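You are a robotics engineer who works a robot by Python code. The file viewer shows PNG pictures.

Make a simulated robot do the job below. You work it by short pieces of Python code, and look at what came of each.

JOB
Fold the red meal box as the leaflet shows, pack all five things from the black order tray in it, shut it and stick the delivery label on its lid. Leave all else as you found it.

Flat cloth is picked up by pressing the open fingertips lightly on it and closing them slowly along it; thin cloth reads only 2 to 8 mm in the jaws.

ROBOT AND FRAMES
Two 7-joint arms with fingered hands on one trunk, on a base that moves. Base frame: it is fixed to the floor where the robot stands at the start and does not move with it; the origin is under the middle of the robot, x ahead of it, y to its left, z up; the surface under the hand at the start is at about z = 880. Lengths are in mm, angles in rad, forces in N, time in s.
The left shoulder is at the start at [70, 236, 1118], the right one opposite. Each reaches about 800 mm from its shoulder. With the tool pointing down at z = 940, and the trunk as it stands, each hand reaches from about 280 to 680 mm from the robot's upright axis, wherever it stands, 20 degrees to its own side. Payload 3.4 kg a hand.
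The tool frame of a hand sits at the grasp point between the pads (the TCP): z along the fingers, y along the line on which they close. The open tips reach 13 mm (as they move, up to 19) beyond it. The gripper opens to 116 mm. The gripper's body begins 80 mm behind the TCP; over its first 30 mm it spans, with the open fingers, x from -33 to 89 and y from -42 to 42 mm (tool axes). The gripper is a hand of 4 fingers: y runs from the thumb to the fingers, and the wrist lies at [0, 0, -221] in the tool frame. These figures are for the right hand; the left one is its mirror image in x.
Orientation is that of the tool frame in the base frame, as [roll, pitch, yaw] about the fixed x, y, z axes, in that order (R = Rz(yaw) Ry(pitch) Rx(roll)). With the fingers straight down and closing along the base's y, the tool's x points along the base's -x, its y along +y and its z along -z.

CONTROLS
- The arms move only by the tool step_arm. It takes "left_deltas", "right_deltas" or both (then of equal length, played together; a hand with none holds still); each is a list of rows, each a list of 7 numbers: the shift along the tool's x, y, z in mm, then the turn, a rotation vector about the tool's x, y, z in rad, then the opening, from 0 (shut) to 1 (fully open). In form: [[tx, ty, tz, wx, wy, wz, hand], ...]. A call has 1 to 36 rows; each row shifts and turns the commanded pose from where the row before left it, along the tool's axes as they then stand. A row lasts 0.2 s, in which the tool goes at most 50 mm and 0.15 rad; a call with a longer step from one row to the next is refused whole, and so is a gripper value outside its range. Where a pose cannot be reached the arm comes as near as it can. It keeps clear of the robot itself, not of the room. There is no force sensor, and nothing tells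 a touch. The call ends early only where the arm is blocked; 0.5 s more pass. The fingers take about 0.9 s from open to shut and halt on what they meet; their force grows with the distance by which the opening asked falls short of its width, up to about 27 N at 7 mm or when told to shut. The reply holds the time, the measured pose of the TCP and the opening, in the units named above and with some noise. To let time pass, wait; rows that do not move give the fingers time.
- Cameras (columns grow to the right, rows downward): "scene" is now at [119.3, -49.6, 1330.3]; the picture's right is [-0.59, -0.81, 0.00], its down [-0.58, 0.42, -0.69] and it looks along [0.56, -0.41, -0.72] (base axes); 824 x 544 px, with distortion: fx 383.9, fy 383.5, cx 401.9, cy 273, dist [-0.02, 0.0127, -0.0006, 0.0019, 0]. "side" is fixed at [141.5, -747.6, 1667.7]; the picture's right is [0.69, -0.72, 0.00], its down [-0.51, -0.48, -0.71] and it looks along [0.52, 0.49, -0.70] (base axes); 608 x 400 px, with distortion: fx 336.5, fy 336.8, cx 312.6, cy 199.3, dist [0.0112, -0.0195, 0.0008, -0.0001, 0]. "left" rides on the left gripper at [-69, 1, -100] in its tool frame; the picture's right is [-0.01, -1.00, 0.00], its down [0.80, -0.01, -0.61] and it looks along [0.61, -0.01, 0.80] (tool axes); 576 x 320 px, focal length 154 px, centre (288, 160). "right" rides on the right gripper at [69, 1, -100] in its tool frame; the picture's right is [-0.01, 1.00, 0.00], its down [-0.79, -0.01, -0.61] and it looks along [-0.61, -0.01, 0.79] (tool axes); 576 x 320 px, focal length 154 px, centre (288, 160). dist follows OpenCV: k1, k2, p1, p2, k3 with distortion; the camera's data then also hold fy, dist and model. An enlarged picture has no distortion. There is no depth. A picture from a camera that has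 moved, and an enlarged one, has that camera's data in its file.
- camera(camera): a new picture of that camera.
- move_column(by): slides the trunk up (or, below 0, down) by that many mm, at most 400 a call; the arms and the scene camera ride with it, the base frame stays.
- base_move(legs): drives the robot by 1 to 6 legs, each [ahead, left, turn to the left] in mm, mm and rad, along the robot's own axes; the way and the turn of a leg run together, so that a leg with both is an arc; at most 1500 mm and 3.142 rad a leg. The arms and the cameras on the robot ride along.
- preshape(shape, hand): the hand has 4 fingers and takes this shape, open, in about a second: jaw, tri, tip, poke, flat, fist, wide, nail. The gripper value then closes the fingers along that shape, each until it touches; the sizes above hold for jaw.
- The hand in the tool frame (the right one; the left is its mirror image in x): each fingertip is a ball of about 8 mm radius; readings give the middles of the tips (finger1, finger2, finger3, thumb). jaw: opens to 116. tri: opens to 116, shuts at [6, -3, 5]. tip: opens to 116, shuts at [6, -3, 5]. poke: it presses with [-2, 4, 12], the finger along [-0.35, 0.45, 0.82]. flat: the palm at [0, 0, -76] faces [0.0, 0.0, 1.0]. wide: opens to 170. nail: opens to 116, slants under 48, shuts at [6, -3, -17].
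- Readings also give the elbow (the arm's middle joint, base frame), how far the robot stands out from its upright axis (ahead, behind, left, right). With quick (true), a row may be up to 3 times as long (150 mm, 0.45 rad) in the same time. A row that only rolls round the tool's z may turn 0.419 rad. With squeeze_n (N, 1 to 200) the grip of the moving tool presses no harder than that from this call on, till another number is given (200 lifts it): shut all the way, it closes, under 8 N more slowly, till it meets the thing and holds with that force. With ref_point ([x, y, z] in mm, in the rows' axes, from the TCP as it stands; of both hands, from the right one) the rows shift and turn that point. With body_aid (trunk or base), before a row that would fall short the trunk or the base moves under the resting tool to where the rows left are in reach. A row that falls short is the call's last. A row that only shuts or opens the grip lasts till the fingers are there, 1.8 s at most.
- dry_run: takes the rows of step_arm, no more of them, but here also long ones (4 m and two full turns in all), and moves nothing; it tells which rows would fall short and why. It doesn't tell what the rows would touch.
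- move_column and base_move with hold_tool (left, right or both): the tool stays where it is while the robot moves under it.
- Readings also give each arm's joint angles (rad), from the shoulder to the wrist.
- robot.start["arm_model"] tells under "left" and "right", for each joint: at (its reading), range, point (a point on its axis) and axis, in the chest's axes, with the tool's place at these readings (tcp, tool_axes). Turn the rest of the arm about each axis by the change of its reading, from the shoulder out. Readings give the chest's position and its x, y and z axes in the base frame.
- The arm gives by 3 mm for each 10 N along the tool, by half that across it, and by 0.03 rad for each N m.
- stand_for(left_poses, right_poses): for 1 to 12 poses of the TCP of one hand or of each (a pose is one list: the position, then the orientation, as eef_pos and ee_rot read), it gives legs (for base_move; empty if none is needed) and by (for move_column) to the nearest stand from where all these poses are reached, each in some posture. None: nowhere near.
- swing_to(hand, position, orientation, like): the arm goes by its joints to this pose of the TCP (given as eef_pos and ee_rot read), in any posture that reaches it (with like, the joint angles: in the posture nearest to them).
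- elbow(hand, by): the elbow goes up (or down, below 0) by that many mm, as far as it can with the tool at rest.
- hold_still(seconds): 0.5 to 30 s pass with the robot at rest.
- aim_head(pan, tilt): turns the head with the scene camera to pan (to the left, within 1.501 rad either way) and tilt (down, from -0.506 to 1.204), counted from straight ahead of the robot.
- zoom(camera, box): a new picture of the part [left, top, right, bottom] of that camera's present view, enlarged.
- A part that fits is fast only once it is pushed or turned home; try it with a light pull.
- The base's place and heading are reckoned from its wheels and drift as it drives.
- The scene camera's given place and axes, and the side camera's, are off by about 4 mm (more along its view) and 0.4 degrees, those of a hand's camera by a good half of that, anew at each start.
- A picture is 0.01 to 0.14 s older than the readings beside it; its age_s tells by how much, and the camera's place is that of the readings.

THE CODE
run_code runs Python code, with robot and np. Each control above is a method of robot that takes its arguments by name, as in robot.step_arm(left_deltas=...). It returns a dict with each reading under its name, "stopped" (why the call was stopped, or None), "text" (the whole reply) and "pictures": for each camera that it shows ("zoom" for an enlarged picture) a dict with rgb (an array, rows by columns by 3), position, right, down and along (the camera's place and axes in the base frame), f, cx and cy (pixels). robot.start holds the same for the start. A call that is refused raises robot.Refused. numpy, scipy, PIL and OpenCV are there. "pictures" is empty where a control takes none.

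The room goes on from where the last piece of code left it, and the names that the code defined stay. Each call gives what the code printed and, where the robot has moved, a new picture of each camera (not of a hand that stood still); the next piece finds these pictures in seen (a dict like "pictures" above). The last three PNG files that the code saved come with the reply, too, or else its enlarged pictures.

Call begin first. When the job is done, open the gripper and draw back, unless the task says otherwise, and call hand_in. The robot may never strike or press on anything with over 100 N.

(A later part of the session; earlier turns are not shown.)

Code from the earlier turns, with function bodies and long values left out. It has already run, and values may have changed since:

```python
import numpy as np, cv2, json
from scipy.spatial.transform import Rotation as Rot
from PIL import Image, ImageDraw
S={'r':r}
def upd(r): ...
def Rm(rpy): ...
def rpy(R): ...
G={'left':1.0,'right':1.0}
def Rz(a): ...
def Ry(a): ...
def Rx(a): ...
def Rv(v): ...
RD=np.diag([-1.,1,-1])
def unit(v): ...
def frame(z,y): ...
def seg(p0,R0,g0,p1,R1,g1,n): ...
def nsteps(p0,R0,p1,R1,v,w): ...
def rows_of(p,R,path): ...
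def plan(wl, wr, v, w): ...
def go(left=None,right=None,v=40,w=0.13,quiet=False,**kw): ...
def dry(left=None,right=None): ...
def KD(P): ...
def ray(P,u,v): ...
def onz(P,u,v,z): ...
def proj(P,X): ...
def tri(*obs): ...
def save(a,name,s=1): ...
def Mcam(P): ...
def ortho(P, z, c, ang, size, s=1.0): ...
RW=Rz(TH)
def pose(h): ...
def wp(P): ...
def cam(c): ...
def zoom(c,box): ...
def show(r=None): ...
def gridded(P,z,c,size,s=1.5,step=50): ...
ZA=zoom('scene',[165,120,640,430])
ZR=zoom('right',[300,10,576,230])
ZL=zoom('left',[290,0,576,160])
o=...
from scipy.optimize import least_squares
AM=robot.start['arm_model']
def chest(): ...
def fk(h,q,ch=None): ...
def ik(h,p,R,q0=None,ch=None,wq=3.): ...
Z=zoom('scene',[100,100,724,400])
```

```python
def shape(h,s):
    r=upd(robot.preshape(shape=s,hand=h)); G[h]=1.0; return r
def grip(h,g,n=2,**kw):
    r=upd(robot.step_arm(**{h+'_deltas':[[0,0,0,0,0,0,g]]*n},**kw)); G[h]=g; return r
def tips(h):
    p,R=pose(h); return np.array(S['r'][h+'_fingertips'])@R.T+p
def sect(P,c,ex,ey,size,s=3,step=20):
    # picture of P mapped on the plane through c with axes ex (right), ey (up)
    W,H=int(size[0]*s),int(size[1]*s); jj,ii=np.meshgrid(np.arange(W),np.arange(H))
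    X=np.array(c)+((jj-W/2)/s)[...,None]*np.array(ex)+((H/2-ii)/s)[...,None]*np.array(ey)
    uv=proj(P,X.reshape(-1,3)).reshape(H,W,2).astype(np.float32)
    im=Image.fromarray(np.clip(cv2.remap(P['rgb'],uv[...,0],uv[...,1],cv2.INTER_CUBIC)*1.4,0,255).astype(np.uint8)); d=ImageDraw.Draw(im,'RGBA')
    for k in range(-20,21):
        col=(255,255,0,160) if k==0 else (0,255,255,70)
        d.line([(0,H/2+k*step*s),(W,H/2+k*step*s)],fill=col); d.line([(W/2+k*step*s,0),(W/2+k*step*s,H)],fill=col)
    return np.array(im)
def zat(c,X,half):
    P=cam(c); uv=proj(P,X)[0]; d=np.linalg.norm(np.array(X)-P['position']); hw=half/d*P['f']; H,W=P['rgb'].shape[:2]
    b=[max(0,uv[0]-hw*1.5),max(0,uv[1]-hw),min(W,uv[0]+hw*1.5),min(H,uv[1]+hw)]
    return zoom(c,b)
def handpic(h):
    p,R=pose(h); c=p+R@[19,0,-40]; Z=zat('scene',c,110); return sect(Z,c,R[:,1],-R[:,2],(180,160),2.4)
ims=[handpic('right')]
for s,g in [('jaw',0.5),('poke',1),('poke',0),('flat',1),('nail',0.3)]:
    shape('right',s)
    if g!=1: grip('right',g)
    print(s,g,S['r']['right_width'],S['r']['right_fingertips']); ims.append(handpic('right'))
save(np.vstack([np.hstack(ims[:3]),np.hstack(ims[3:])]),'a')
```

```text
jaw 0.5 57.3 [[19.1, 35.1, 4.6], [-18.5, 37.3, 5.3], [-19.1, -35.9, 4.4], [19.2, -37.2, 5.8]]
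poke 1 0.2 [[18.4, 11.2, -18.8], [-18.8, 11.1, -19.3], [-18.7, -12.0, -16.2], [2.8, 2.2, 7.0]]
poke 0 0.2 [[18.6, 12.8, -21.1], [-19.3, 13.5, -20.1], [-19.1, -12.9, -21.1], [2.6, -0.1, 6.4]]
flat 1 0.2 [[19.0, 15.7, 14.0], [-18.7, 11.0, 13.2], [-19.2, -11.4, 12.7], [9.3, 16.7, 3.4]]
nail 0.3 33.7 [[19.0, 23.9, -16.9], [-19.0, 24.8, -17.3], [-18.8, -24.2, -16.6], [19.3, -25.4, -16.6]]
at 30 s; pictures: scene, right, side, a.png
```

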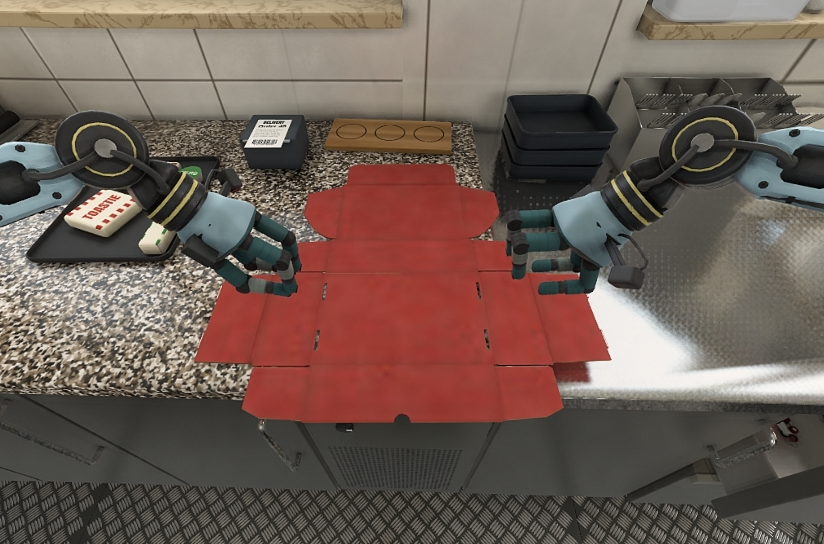

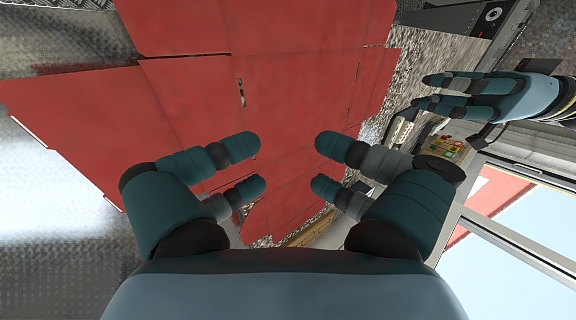

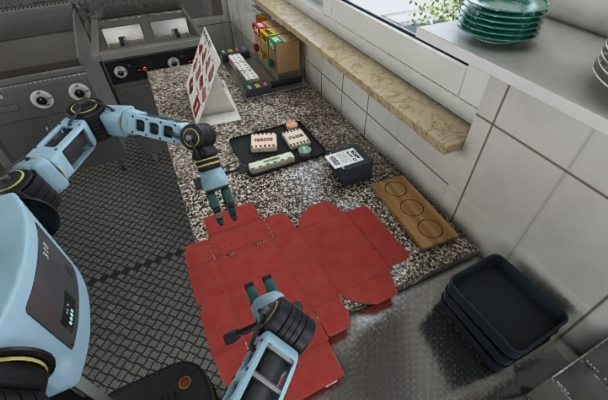

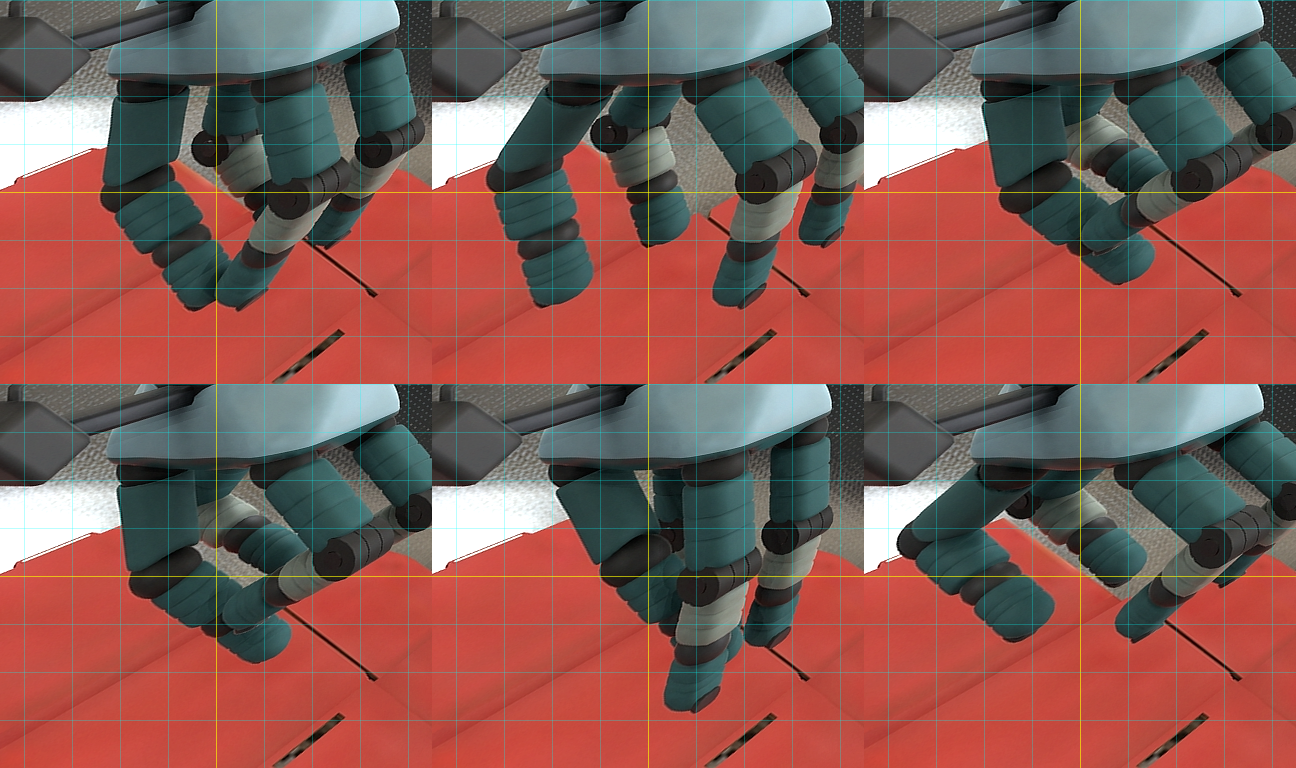

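```python
shape('right','jaw'); grip('right',0)
go(left=([510,-130,930],RD,0.5),right=([400,-420,1030],None))
go(left=([510,-130,908],RD,0.5))
def step(h,d,n=1,**kw):
    p,R=pose(h); dd=R.T@np.array(d,float)
    return upd(robot.step_arm(**{h+'_deltas':[[*map(float,dd/n),0,0,0,G[h]]]*n},**kw))
z0=pose('left')[0][2]
for k in range(1,12):
    step('left',[0,0,-1.5]); z=pose('left')[0][2]; t=np.array(S['r']['left_fingertips'])
    print(k,round(z0-1.5*k,1),round(z,1),'tipz',t[:,2].round(1),'tipy',t[:,1].round(1),'low',tips('left')[:,2].mean().round(1))
    if z-(z0-1.5*k)>1.8: break
```

```text
left at [ 509.769 -131.54   930.5  ] err [-0.231 -1.54   0.5  ] rot err 0.008 w 57.7 q [1.761, 0.265, -1.913, 1.381, -1.321, 1.323, -0.522]
right at [ 401.267 -420.363 1030.3  ] err [ 1.267 -0.363  0.3  ] rot err 0.005 w 0.1 q [2.201, 1.485, -2.135, 2.004, -0.925, 1.3, 2.005]
left at [ 511.231 -127.849  909.2  ] err [1.231 2.151 1.2  ] rot err 0.006 w 57.5 q [1.728, 0.267, -1.939, 1.388, -1.361, 1.278, -0.51]
1 907.7 907.5 tipz [4.5 4.4 5.6 5.1] tipy [ 36.7  37.  -37.  -37.3] low 902.6
2 906.2 905.3 tipz [4.5 4.4 5.6 5.1] tipy [ 36.7  37.  -37.  -37.3] low 900.4
3 904.7 904.6 tipz [4.5 4.4 5.6 5.1] tipy [ 36.7  37.  -37.  -37.3] low 899.7
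4 903.2 902.4 tipz [4.5 4.4 5.6 5.1] tipy [ 36.7  37.  -37.  -37.3] low 897.5
5 901.7 902.2 tipz [4.5 4.4 5.6 5.1] tipy [ 36.7  37.  -37.  -37.3] low 897.3
6 900.2 900.5 tipz [4.5 4.4 5.6 5.1] tipy [ 36.7  37.  -37.  -37.3] low 895.6
7 898.7 897.3 tipz [4.5 4.4 5.6 5.1] tipy [ 36.7  37.  -37.  -37.3] low 892.4
8 897.2 897.5 tipz [4.5 4.4 5.6 5.1] tipy [ 36.7  37.  -37.  -37.3] low 892.6
9 895.7 897.4 tipz [4.5 4.4 5.6 5.1] tipy [ 36.7  37.  -37.  -37.3] low 892.5
10 894.2 897.3 tipz [4.5 4.4 5.6 5.1] tipy [ 36.7  37.  -37.  -37.3] low 892.4
at 44 s; pictures: scene, right, left, side
```

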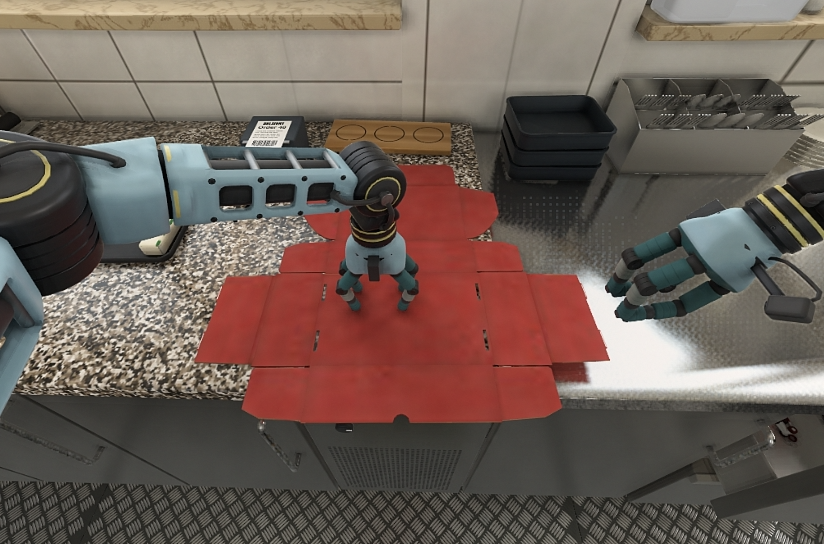

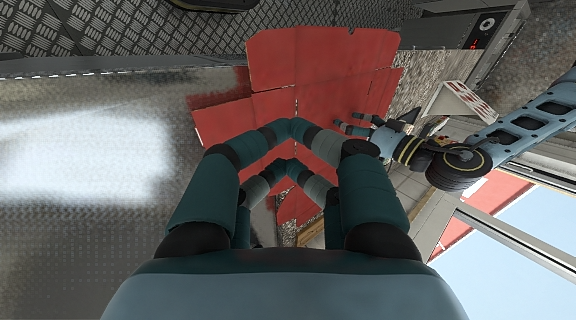

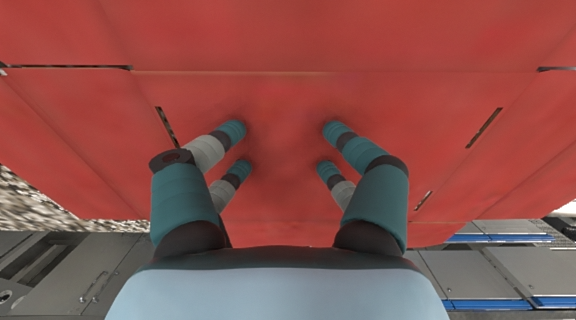

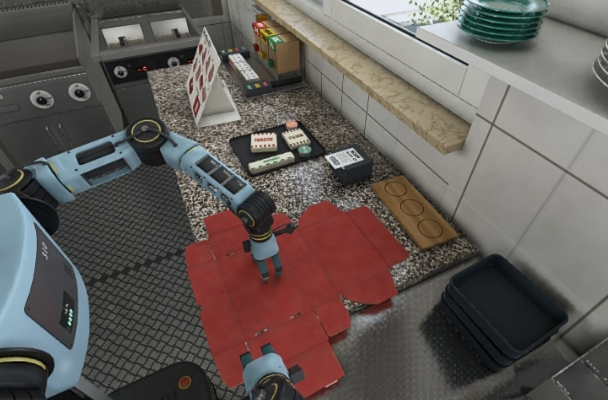

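```python
def mark(P,pts,s=1.6,rad=8,lines=None,gain=1.0):
    im=Image.fromarray(np.clip(P['rgb']*float(gain),0,255).astype(np.uint8)); im=im.resize((int(im.width*s),int(im.height*s)),Image.BICUBIC); d=ImageDraw.Draw(im,'RGBA')
    for X in pts:
        u,v=(proj(P,X)[0]+.5)*s; rr=rad*P['f']/((np.array(X)-P['position'])@P['along'])*s
        d.ellipse([u-rr,v-rr,u+rr,v+rr],outline=(255,255,0,255))
    for L in lines or []:
        uv=(proj(P,np.array(L))+.5)*s; d.line([tuple(x) for x in uv],fill=(0,255,255,200))
    return np.array(im)
show()
Z=zoom('scene',[300,240,510,380]); save(mark(Z,tips('left')),'a')
PL=cam('left'); save(gridded(PL,884,[500,-165],(400,260),3,20),'b')
save(gridded(Z,884,[500,-165],(400,260),3,20),'c')
```

```text
left [ 510.2 -128.1  897.3] z [ 0. -0. -1.] y [ 0.  1. -0.] w 57.6 jaw q [1.705, 0.258, -1.948, 1.375, -1.375, 1.258, -0.51] el [ 341.  114. 1206.]
right [ 400.6 -421.2 1030.4] z [ 0.   0.6 -0.8] y [-0.   0.8  0.6] w 0.1 jaw q [2.201, 1.484, -2.135, 2.0, -0.923, 1.304, 2.004] el [ 119. -674. 1196.]
t 43.6 base [  -3.7 -166.7] 0.001 chest [   2.3 -169.  1179.1] stopped None
at 44 s; pictures: a.png, b.png, c.png
```

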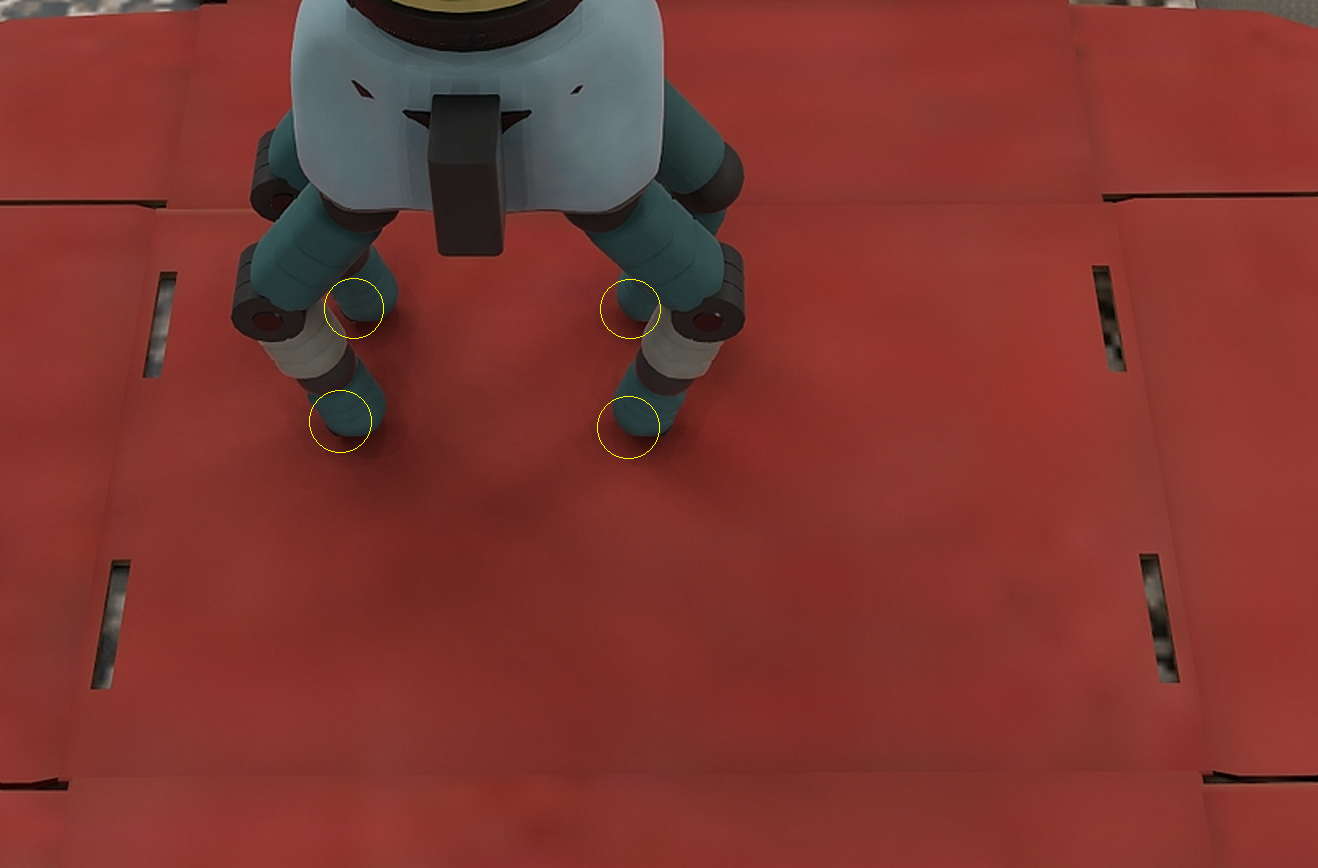

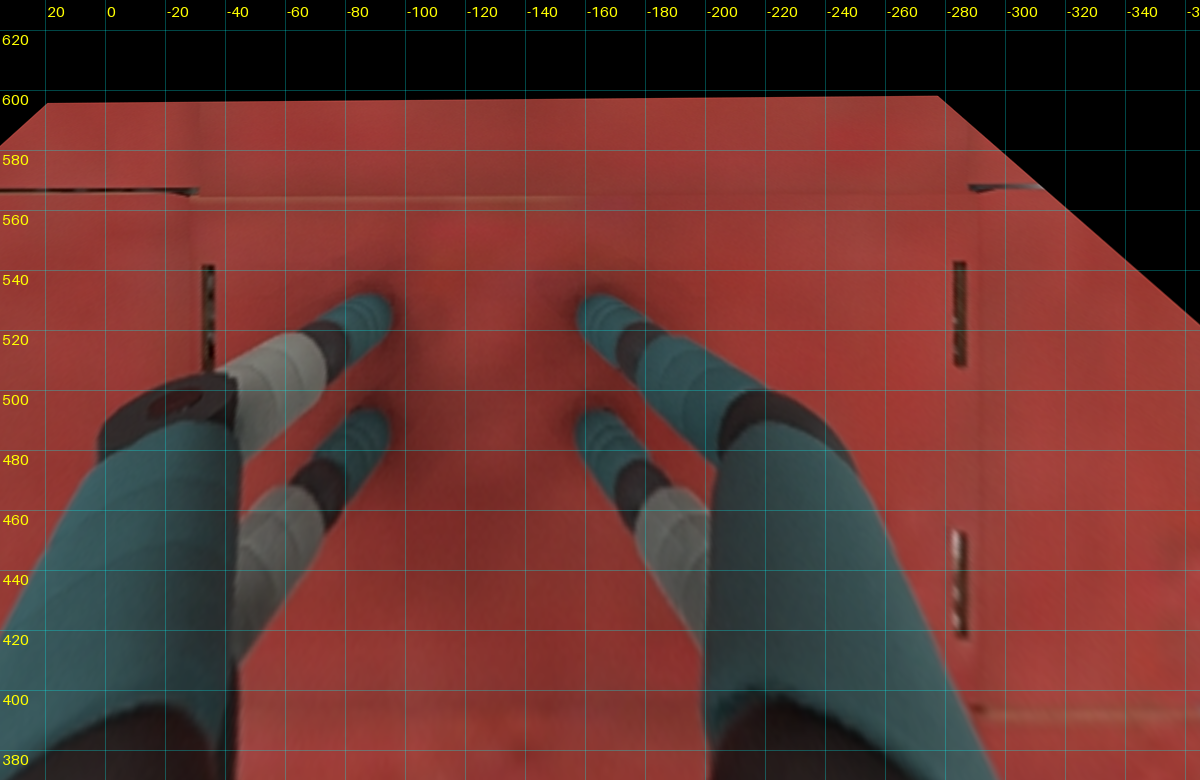

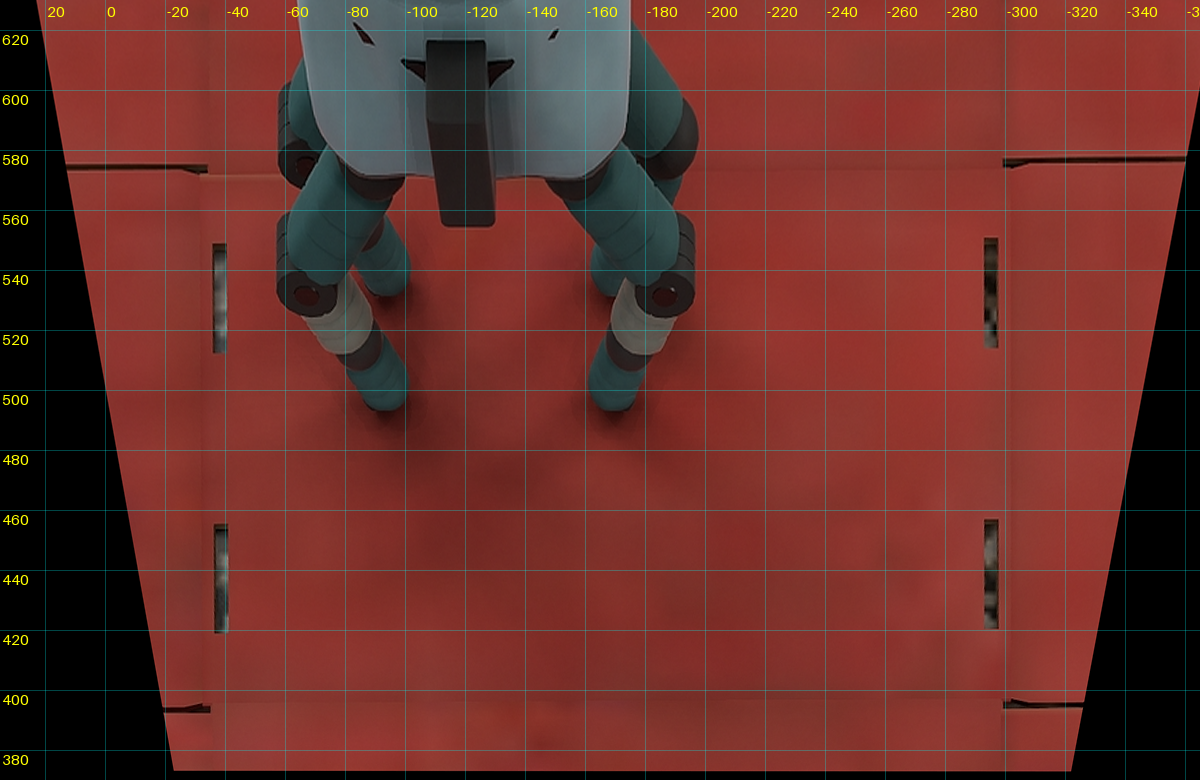

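```python
COR={'scene':np.array([-1.5,3.5,-4.]),'side':np.zeros(3),'left':np.zeros(3),'right':np.zeros(3)}
def cam(c):
    P=wp(upd(robot.camera(camera=c))['pictures'][c]); P['position']=P['position']+COR[c]; return P
def zoom(c,box):
    P=wp(upd(robot.zoom(camera=c,box=[int(b) for b in box]))['pictures']['zoom']); P['position']=P['position']+COR[c]; return P
D2R=np.pi/180
def dirv(yaw,pitch): return np.array([np.cos(pitch*D2R)*np.cos(yaw*D2R),np.cos(pitch*D2R)*np.sin(yaw*D2R),-np.sin(pitch*D2R)])
def framex(z,x):
    z=unit(z); x=np.array(x,float); x=unit(x-z*(x@z)); return np.column_stack([x,np.cross(z,x),z])
def camup(h,yaw,pitch,roll=0):
    # tool along yaw/pitch, camera on the upper side
    z=dirv(yaw,pitch); up=dirv(yaw,pitch-90)
    return framex(z,up if h=='right' else -up)@Rz(roll*D2R)
def fw(th,r,y,yaw,pitch,off=9):
    R=camup('right',yaw,pitch); t=th*D2R
    b=np.array([392-r*np.cos(t)-off*np.sin(t),y,883+r*np.sin(t)-off*np.cos(t)])
    return (b-R@[19,8,5],R,0.)
print(camup('right',35,25)@[19,8,5],camup('right',35,25)@[19,-8,5])
path=[fw(0,110,-225,35,25,-60),fw(0,110,-225,35,25,22),fw(0,68,-215,35,25,22)]+[fw(t,66-min(t,40)/8,-215,35,25+t/8) for t in (0,15,30,45,60,75,90)]
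for p in path: print(p[0].round(), ik('right',p[0],p[1]))
dry(right=path)
```

```text
[14.878  0.652 15.107] [ 5.701 13.758 15.107]
[ 267. -226.  928.] (array([ 0.987,  0.783, -2.389,  2.493,  2.187,  1.425,  0.172]), np.float64(58.36308436778186))
[ 267. -226.  846.] (array([ 1.07 ,  0.788, -2.498,  2.454,  2.24 ,  1.372,  0.263]), np.float64(0.2681111136351406))
[ 309. -216.  846.] (array([ 1.232,  0.709, -2.492,  2.409,  2.396,  1.33 ,  0.35 ]), np.float64(0.2701835629669697))
[ 311. -216.  859.] (array([ 1.286,  0.708, -2.507,  2.453,  2.429,  1.342,  0.347]), np.float64(0.2762308978457204))
[ 312. -216.  876.] (array([ 1.362,  0.682, -2.516,  2.493,  2.514,  1.354,  0.352]), np.float64(8.351367908939647))
[ 318. -216.  892.] (array([ 1.432,  0.642, -2.509,  2.493,  2.602,  1.344,  0.378]), np.float64(23.01148747653081))
[ 326. -216.  906.] (array([ 1.55 ,  0.583, -2.518,  2.493,  2.722,  1.316,  0.436]), np.float64(33.70673359443125))
[ 337. -217.  918.] (array([ 0.938,  0.947, -1.841,  2.493, -0.309, -1.057,  2.982]), np.float64(39.675135549379455))
[ 351. -217.  927.] (array([ 1.122,  0.927, -1.88 ,  2.493, -0.114, -1.053,  2.982]), np.float64(39.07014286423876))
[ 366. -217.  932.] (array([ 1.291,  0.919, -1.921,  2.493,  0.061, -1.033,  2.982]), np.float64(31.901035514654634))
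right hand would fall short: row 1, 2, 3, 4, 5, 6, 7, 8, 9, 10 (row 1: joint 4 at its end (1 is at the shoulder); short by 134.0 mm and 1.187 rad; the last pose is in reach with the trunk moved by 50.0 mm; with body_aid the robot looks for a place from which the rows are in reach)
right fingertips at the last pose, as now bent (base frame): [[289.0, -326.0, 943.0], [266.0, -330.0, 913.0], [264.0, -321.0, 912.0], [285.0, -318.0, 944.0]]
at 44 s; pictures: scene, side
```

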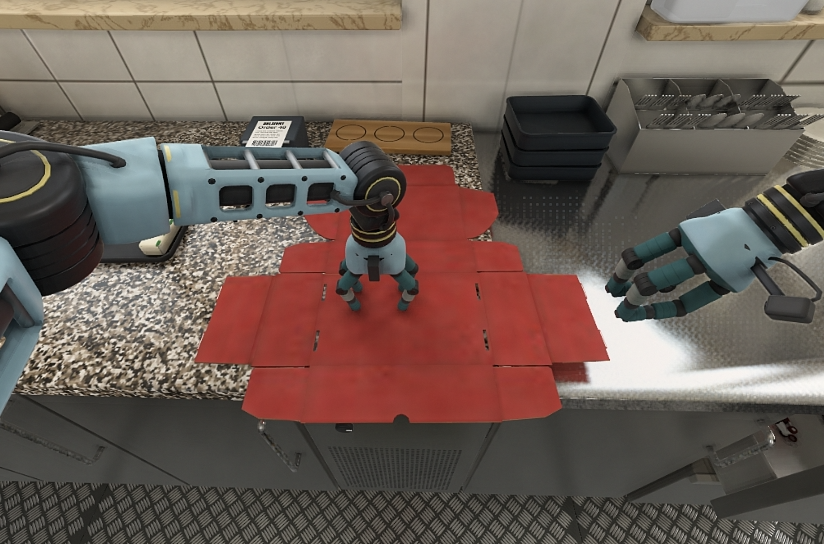

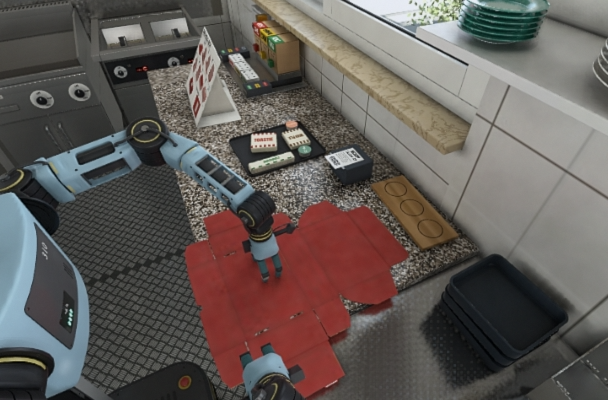

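```python
def fw(th,r,y,tilt,off=9,g=0.41,tip=(0,32,-15)):
    z=dirv(0,90-tilt); R=framex(z,[0,-1,0]); t=th*D2R
    b=np.array([392-r*np.cos(t)-off*np.sin(t),y,883+r*np.sin(t)-off*np.cos(t)])
    return (b-R@np.array(tip),R,g)
path=[fw(0,100,-235,25,-60),fw(0,100,-235,25,13),fw(0,68,-235,25,13)]+[fw(t,66,-235,25-t/6) for t in (0,15,30,45,60,75,90,105,120)]
q=None
for p in path:
    q,e=ik('right',p[0],p[1],q); print(p[0].round(),q,round(e,1))
dry(right=path)
```

```text
[ 327. -235.  943.] [ 2.045  0.427 -2.046  2.493 -1.922  1.272  2.112] 1.6
[ 327. -235.  870.] [ 1.859  0.331 -2.216  2.419 -2.21   1.251  2.242] 0.0
[ 359. -235.  870.] [ 1.877  0.364 -2.225  2.335 -2.181  1.183  2.137] 0.0
[ 361. -235.  874.] [ 1.888  0.371 -2.218  2.336 -2.165  1.181  2.124] 0.0
[ 361. -235.  890.] [ 1.929  0.408 -2.177  2.337 -2.052  1.163  2.041] 0.0
[ 366. -235.  905.] [ 1.962  0.445 -2.137  2.317 -1.934  1.151  1.94 ] 0.0
[ 374. -235.  919.] [ 1.983  0.476 -2.1    2.275 -1.821  1.146  1.828] 0.0
[ 386. -235.  929.] [ 1.989  0.497 -2.069  2.212 -1.717  1.151  1.712] 0.0
[ 401. -235.  937.] [ 1.981  0.505 -2.044  2.131 -1.628  1.161  1.598] 0.0
[ 417. -235.  940.] [ 1.96   0.501 -2.025  2.036 -1.553  1.176  1.489] 0.0
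[ 434. -235.  938.] [ 1.929  0.485 -2.011  1.932 -1.492  1.191  1.388] 0.0
[ 450. -235.  933.] [ 1.889  0.46  -2.002  1.822 -1.442  1.207  1.294] 0.0
every row is in reach
right fingertips at the last pose, as now bent (base frame): [[335.0, -386.0, 926.0], [350.0, -351.0, 927.0], [359.0, -354.0, 927.0], [343.0, -389.0, 929.0]]
at 44 s; pictures: scene, side
```

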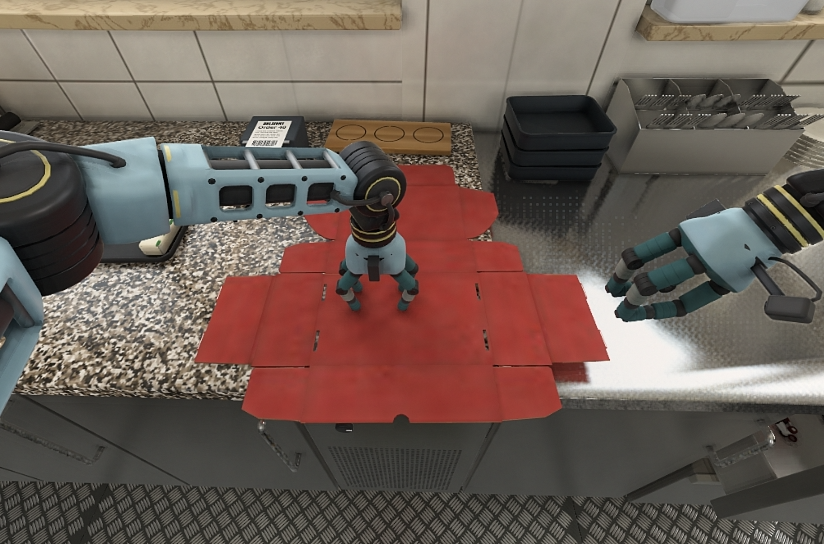

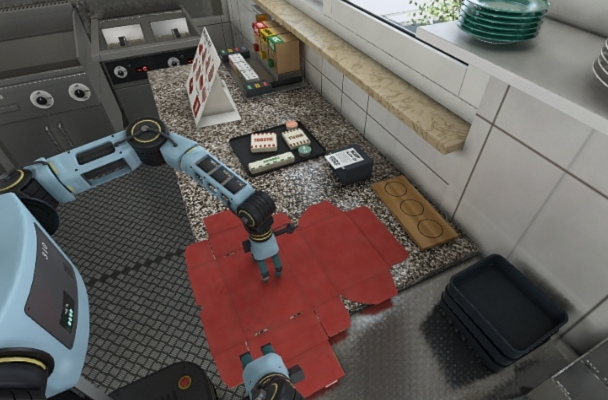

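```python
shape('right','nail'); grip('right',0.41); print(S['r']['right_width'],S['r']['right_fingertips'])
go(right=path[0]); go(right=path[1],v=20); print(tips('right'))
Z=zat('side',[340,-235,890],120); save(mark(Z,tips('right'),2),'a')
```

```text
47.8 [[19.3, 26.5, -13.4], [-18.8, 28.8, -14.0], [-18.6, -27.9, -13.6], [18.2, -29.0, -12.5]]
right at [ 325.367 -233.976  942.8  ] err [-1.974  1.024 -0.129] rot err 0.005 w 47.6 q [2.121, 0.386, -2.077, 2.505, -1.887, 1.215, 2.145]
right at [ 328.426 -235.447  871.   ] err [ 1.085 -0.447  1.071] rot err 0.005 w 47.6 q [1.943, 0.265, -2.264, 2.428, -2.192, 1.183, 2.313]
[[ 298.065 -254.033  871.229]
 [ 296.354 -216.738  871.469]
 [ 347.834 -216.866  895.236]
 [ 348.401 -254.166  895.784]]
at 52 s; pictures: scene, right, side, a.png
```

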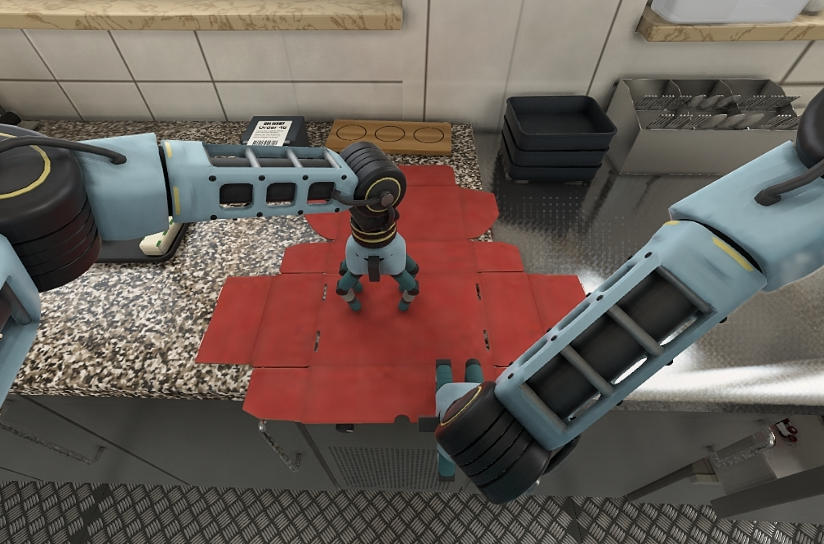

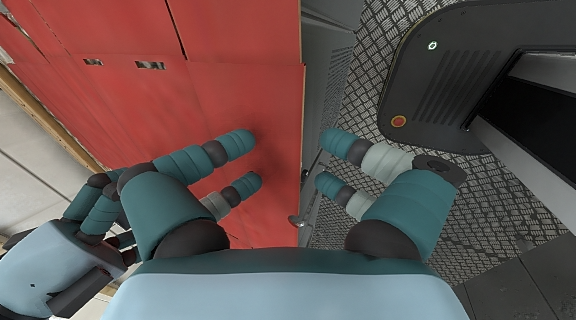

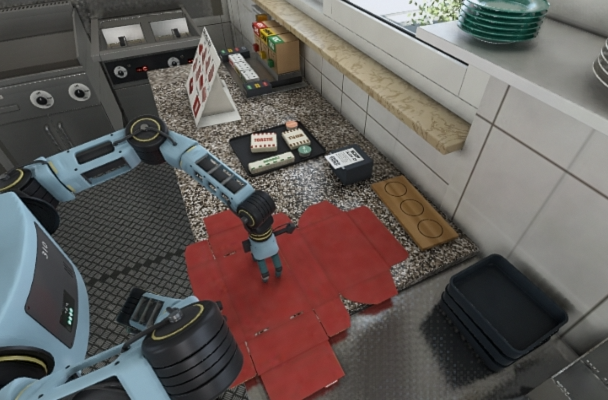

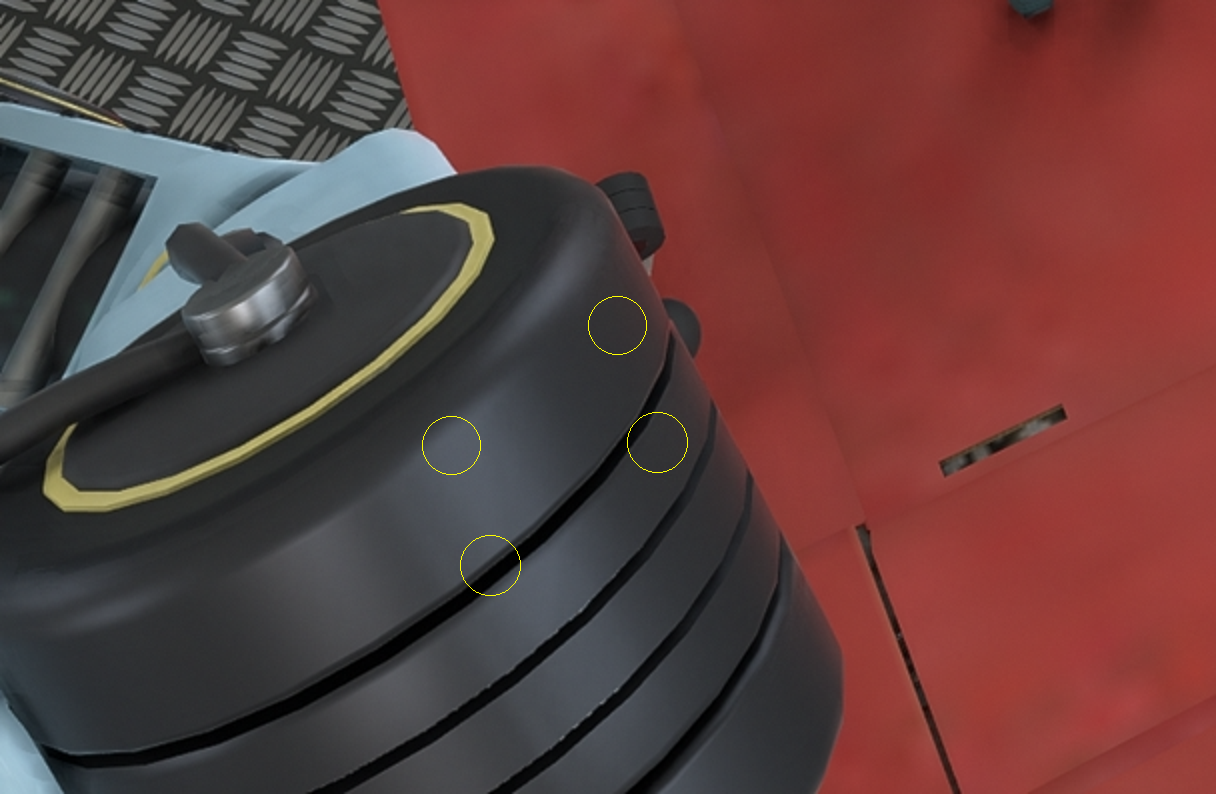

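```python
TP=(0,28,-13.5)
go(right=[fw(0,76,-235,25,11,tip=TP),fw(8,68,-235,25,11,tip=TP)]+[fw(t,66,-235,25-t/6,tip=TP) for t in (15,30,45)],v=8)
print(tips('right')); show()
```

```text
right at [ 369.106 -233.91   917.6  ] err [-0.625  1.09  -1.25 ] rot err 0.002 w 47.4 q [2.08, 0.417, -2.173, 2.299, -1.787, 1.065, 1.883]
[[ 338.077 -253.472  923.099]
 [ 337.446 -215.072  922.255]
 [ 391.623 -215.337  938.986]
 [ 392.124 -252.637  939.579]]
left [ 511.8 -128.8  897.9] z [ 0. -0. -1.] y [ 0.  1. -0.] w 58.4 jaw q [1.73, 0.244, -1.976, 1.367, -1.337, 1.248, -0.52] el [ 341.  110. 1209.]
right [ 369.1 -233.9  917.6] z [ 0.3  -0.   -0.95] y [-0.95  0.   -0.3 ] w 47.4 nail q [2.08, 0.417, -2.173, 2.299, -1.787, 1.065, 1.883] el [ 305. -490. 1291.]
t 55.5 base [  -3.7 -166.8] 0.001 chest [   2.2 -167.4 1178.3] stopped None
at 56 s; pictures: scene, right, side
```

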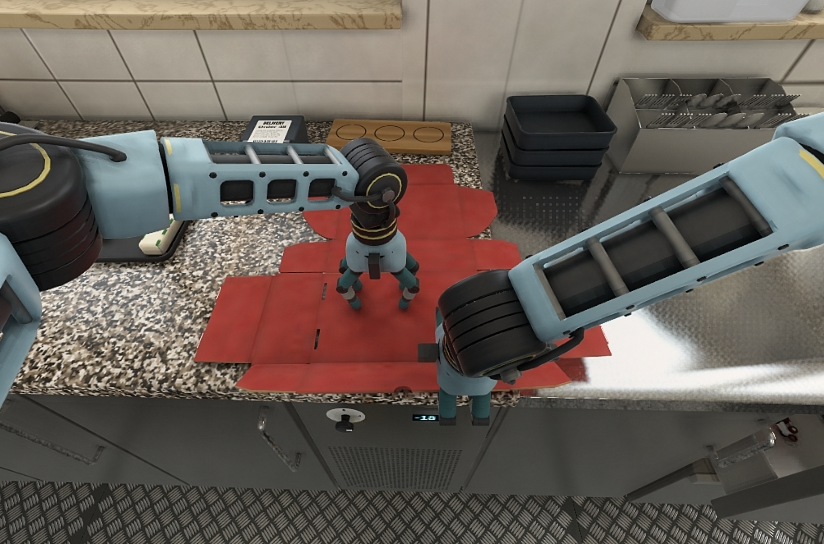

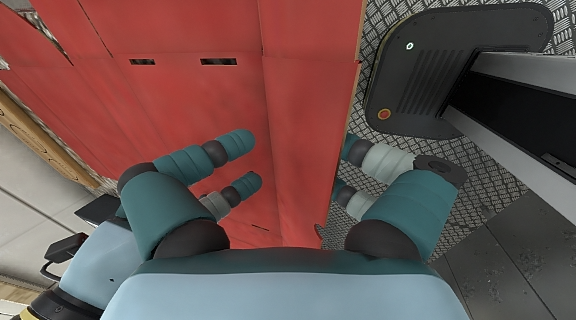

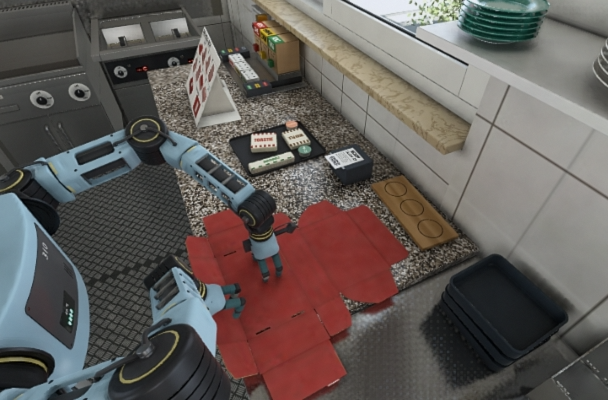

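```python
step('left',[0,0,-2]); print(pose('left')[0],S['r']['left_fingertips'])
go(right=[fw(t,66,-235,25-t/6,tip=TP) for t in (60,75,90,100)],v=8)
Z1=zat('scene',[430,-100,920],130)
go(right=[fw(t,66,-235,25-t/6,tip=TP) for t in (85,70,60)],v=10)
Z2=zat('scene',[430,-100,920],130)
save(np.vstack([Z1['rgb'],Z2['rgb']]),'a',1.2)
print(tips('right')); show()
```

```text
[ 511.509 -127.434  896.2  ] [[-18.0, 38.2, 4.4], [18.6, 37.5, 5.0], [19.7, -36.9, 4.8], [-19.8, -36.5, 3.8]]
right at [ 423.425 -235.01   940.6  ] err [-0.833 -0.01   0.339] rot err 0.004 w 47.4 q [2.03, 0.463, -2.089, 1.995, -1.452, 1.121, 1.429]
right at [ 383.405 -234.198  930.9  ] err [1.66  0.802 1.035] rot err 0.005 w 47.5 q [2.1, 0.443, -2.143, 2.231, -1.655, 1.07, 1.74]
[[ 352.83  -253.269  936.252]
 [ 352.056 -215.266  937.038]
 [ 406.958 -215.696  951.206]
 [ 407.375 -252.999  951.772]]
left [ 510.3 -129.1  896. ] z [ 0.  0. -1.] y [0. 1. 0.] w 58.2 jaw q [1.73, 0.246, -1.977, 1.372, -1.34, 1.244, -0.515] el [ 340.  108. 1212.]
right [ 383.4 -234.2  930.9] z [ 0.26 -0.   -0.97] y [-0.97  0.   -0.26] w 47.5 nail q [2.1, 0.443, -2.143, 2.231, -1.655, 1.07, 1.74] el [ 300. -498. 1296.]
t 61.1 base [  -3.7 -166.8] 0.001 chest [   3.6 -168.7 1177.3] stopped None
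at 61 s; pictures: scene, right, side, a.png
```

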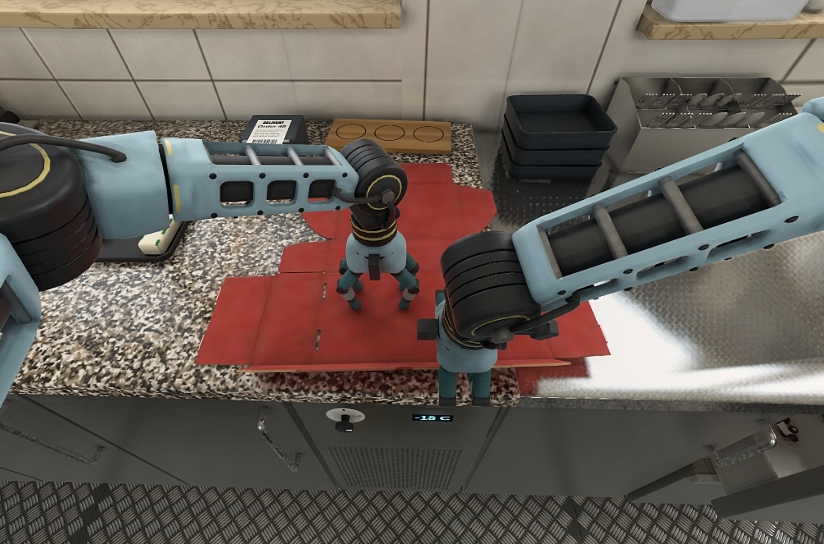

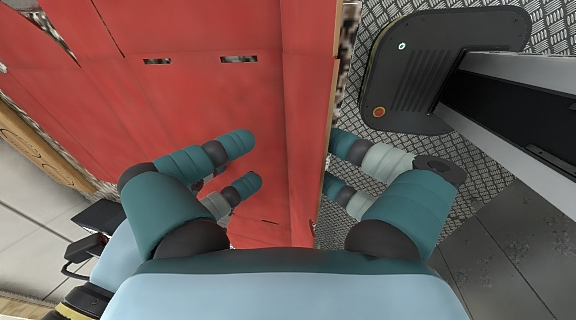

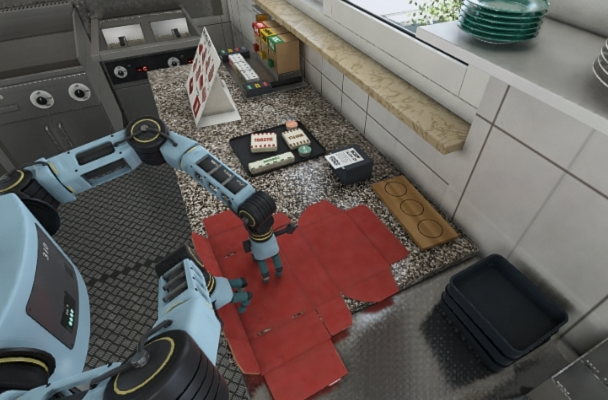

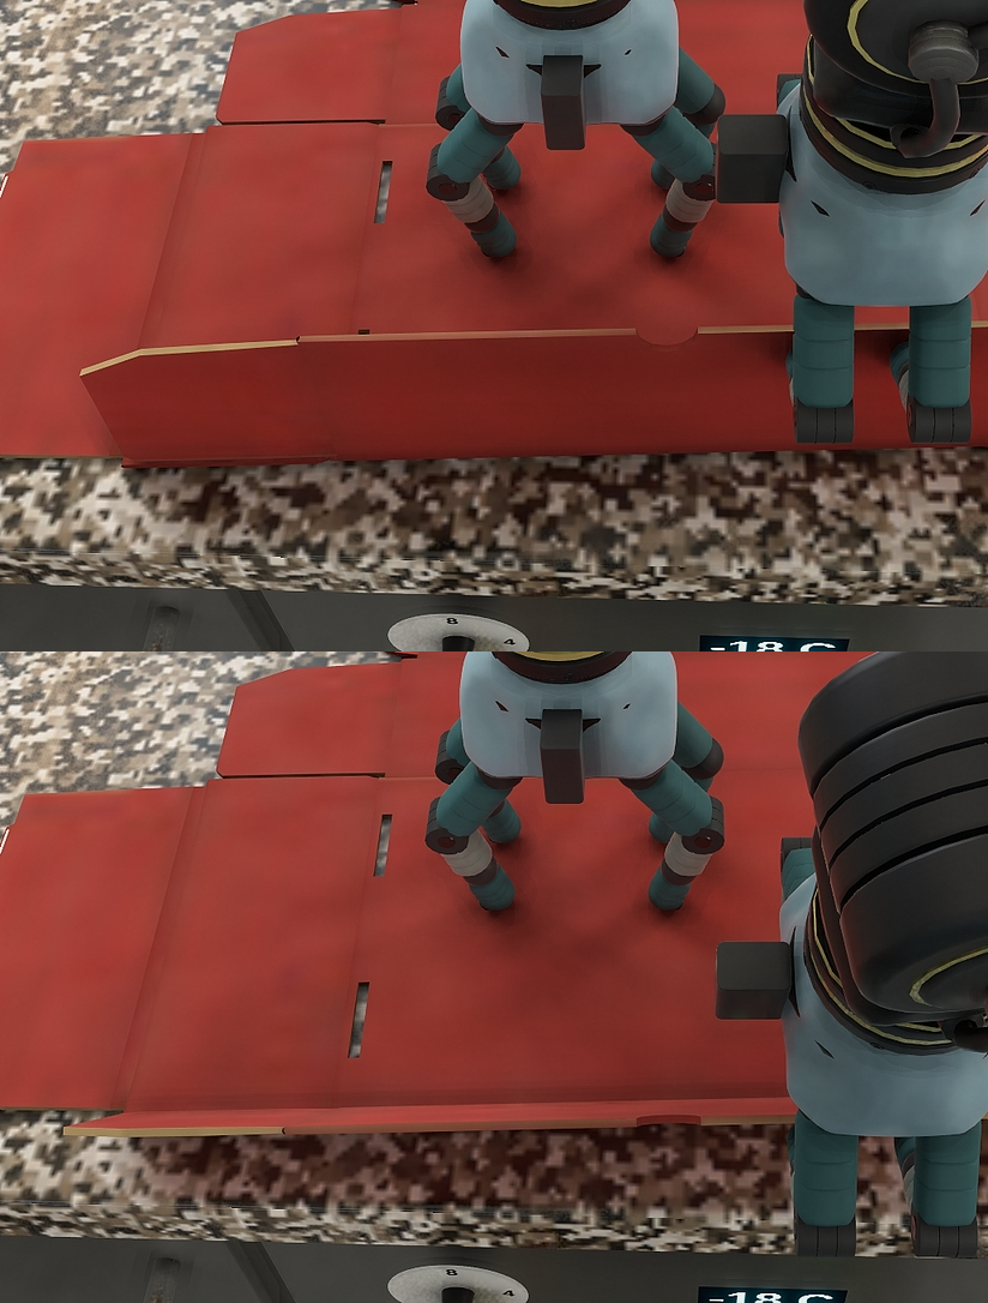

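```python
go(right=[fw(t,66,-235,25-t/6,tip=TP) for t in (45,30)],v=10)
Z1=zat('scene',[400,-100,920],130)
upd(robot.hold_still(seconds=8))
Z2=zat('scene',[400,-100,920],130)
def arcs(y=-30): return [[[392,y,883],[392-81*np.cos(t*D2R),y,883+81*np.sin(t*D2R)]] for t in range(0,181,15)]
save(np.vstack([mark(Z1,[],1.2,lines=arcs()),mark(Z2,[],1.2,lines=arcs())]),'a')
```

```text
right at [ 360.097 -234.205  905.7  ] err [-1.174  0.795  0.604] rot err 0.004 w 47.5 q [2.072, 0.374, -2.204, 2.339, -1.89, 1.063, 2.007]
at 71 s; pictures: scene, right, side, a.png
```

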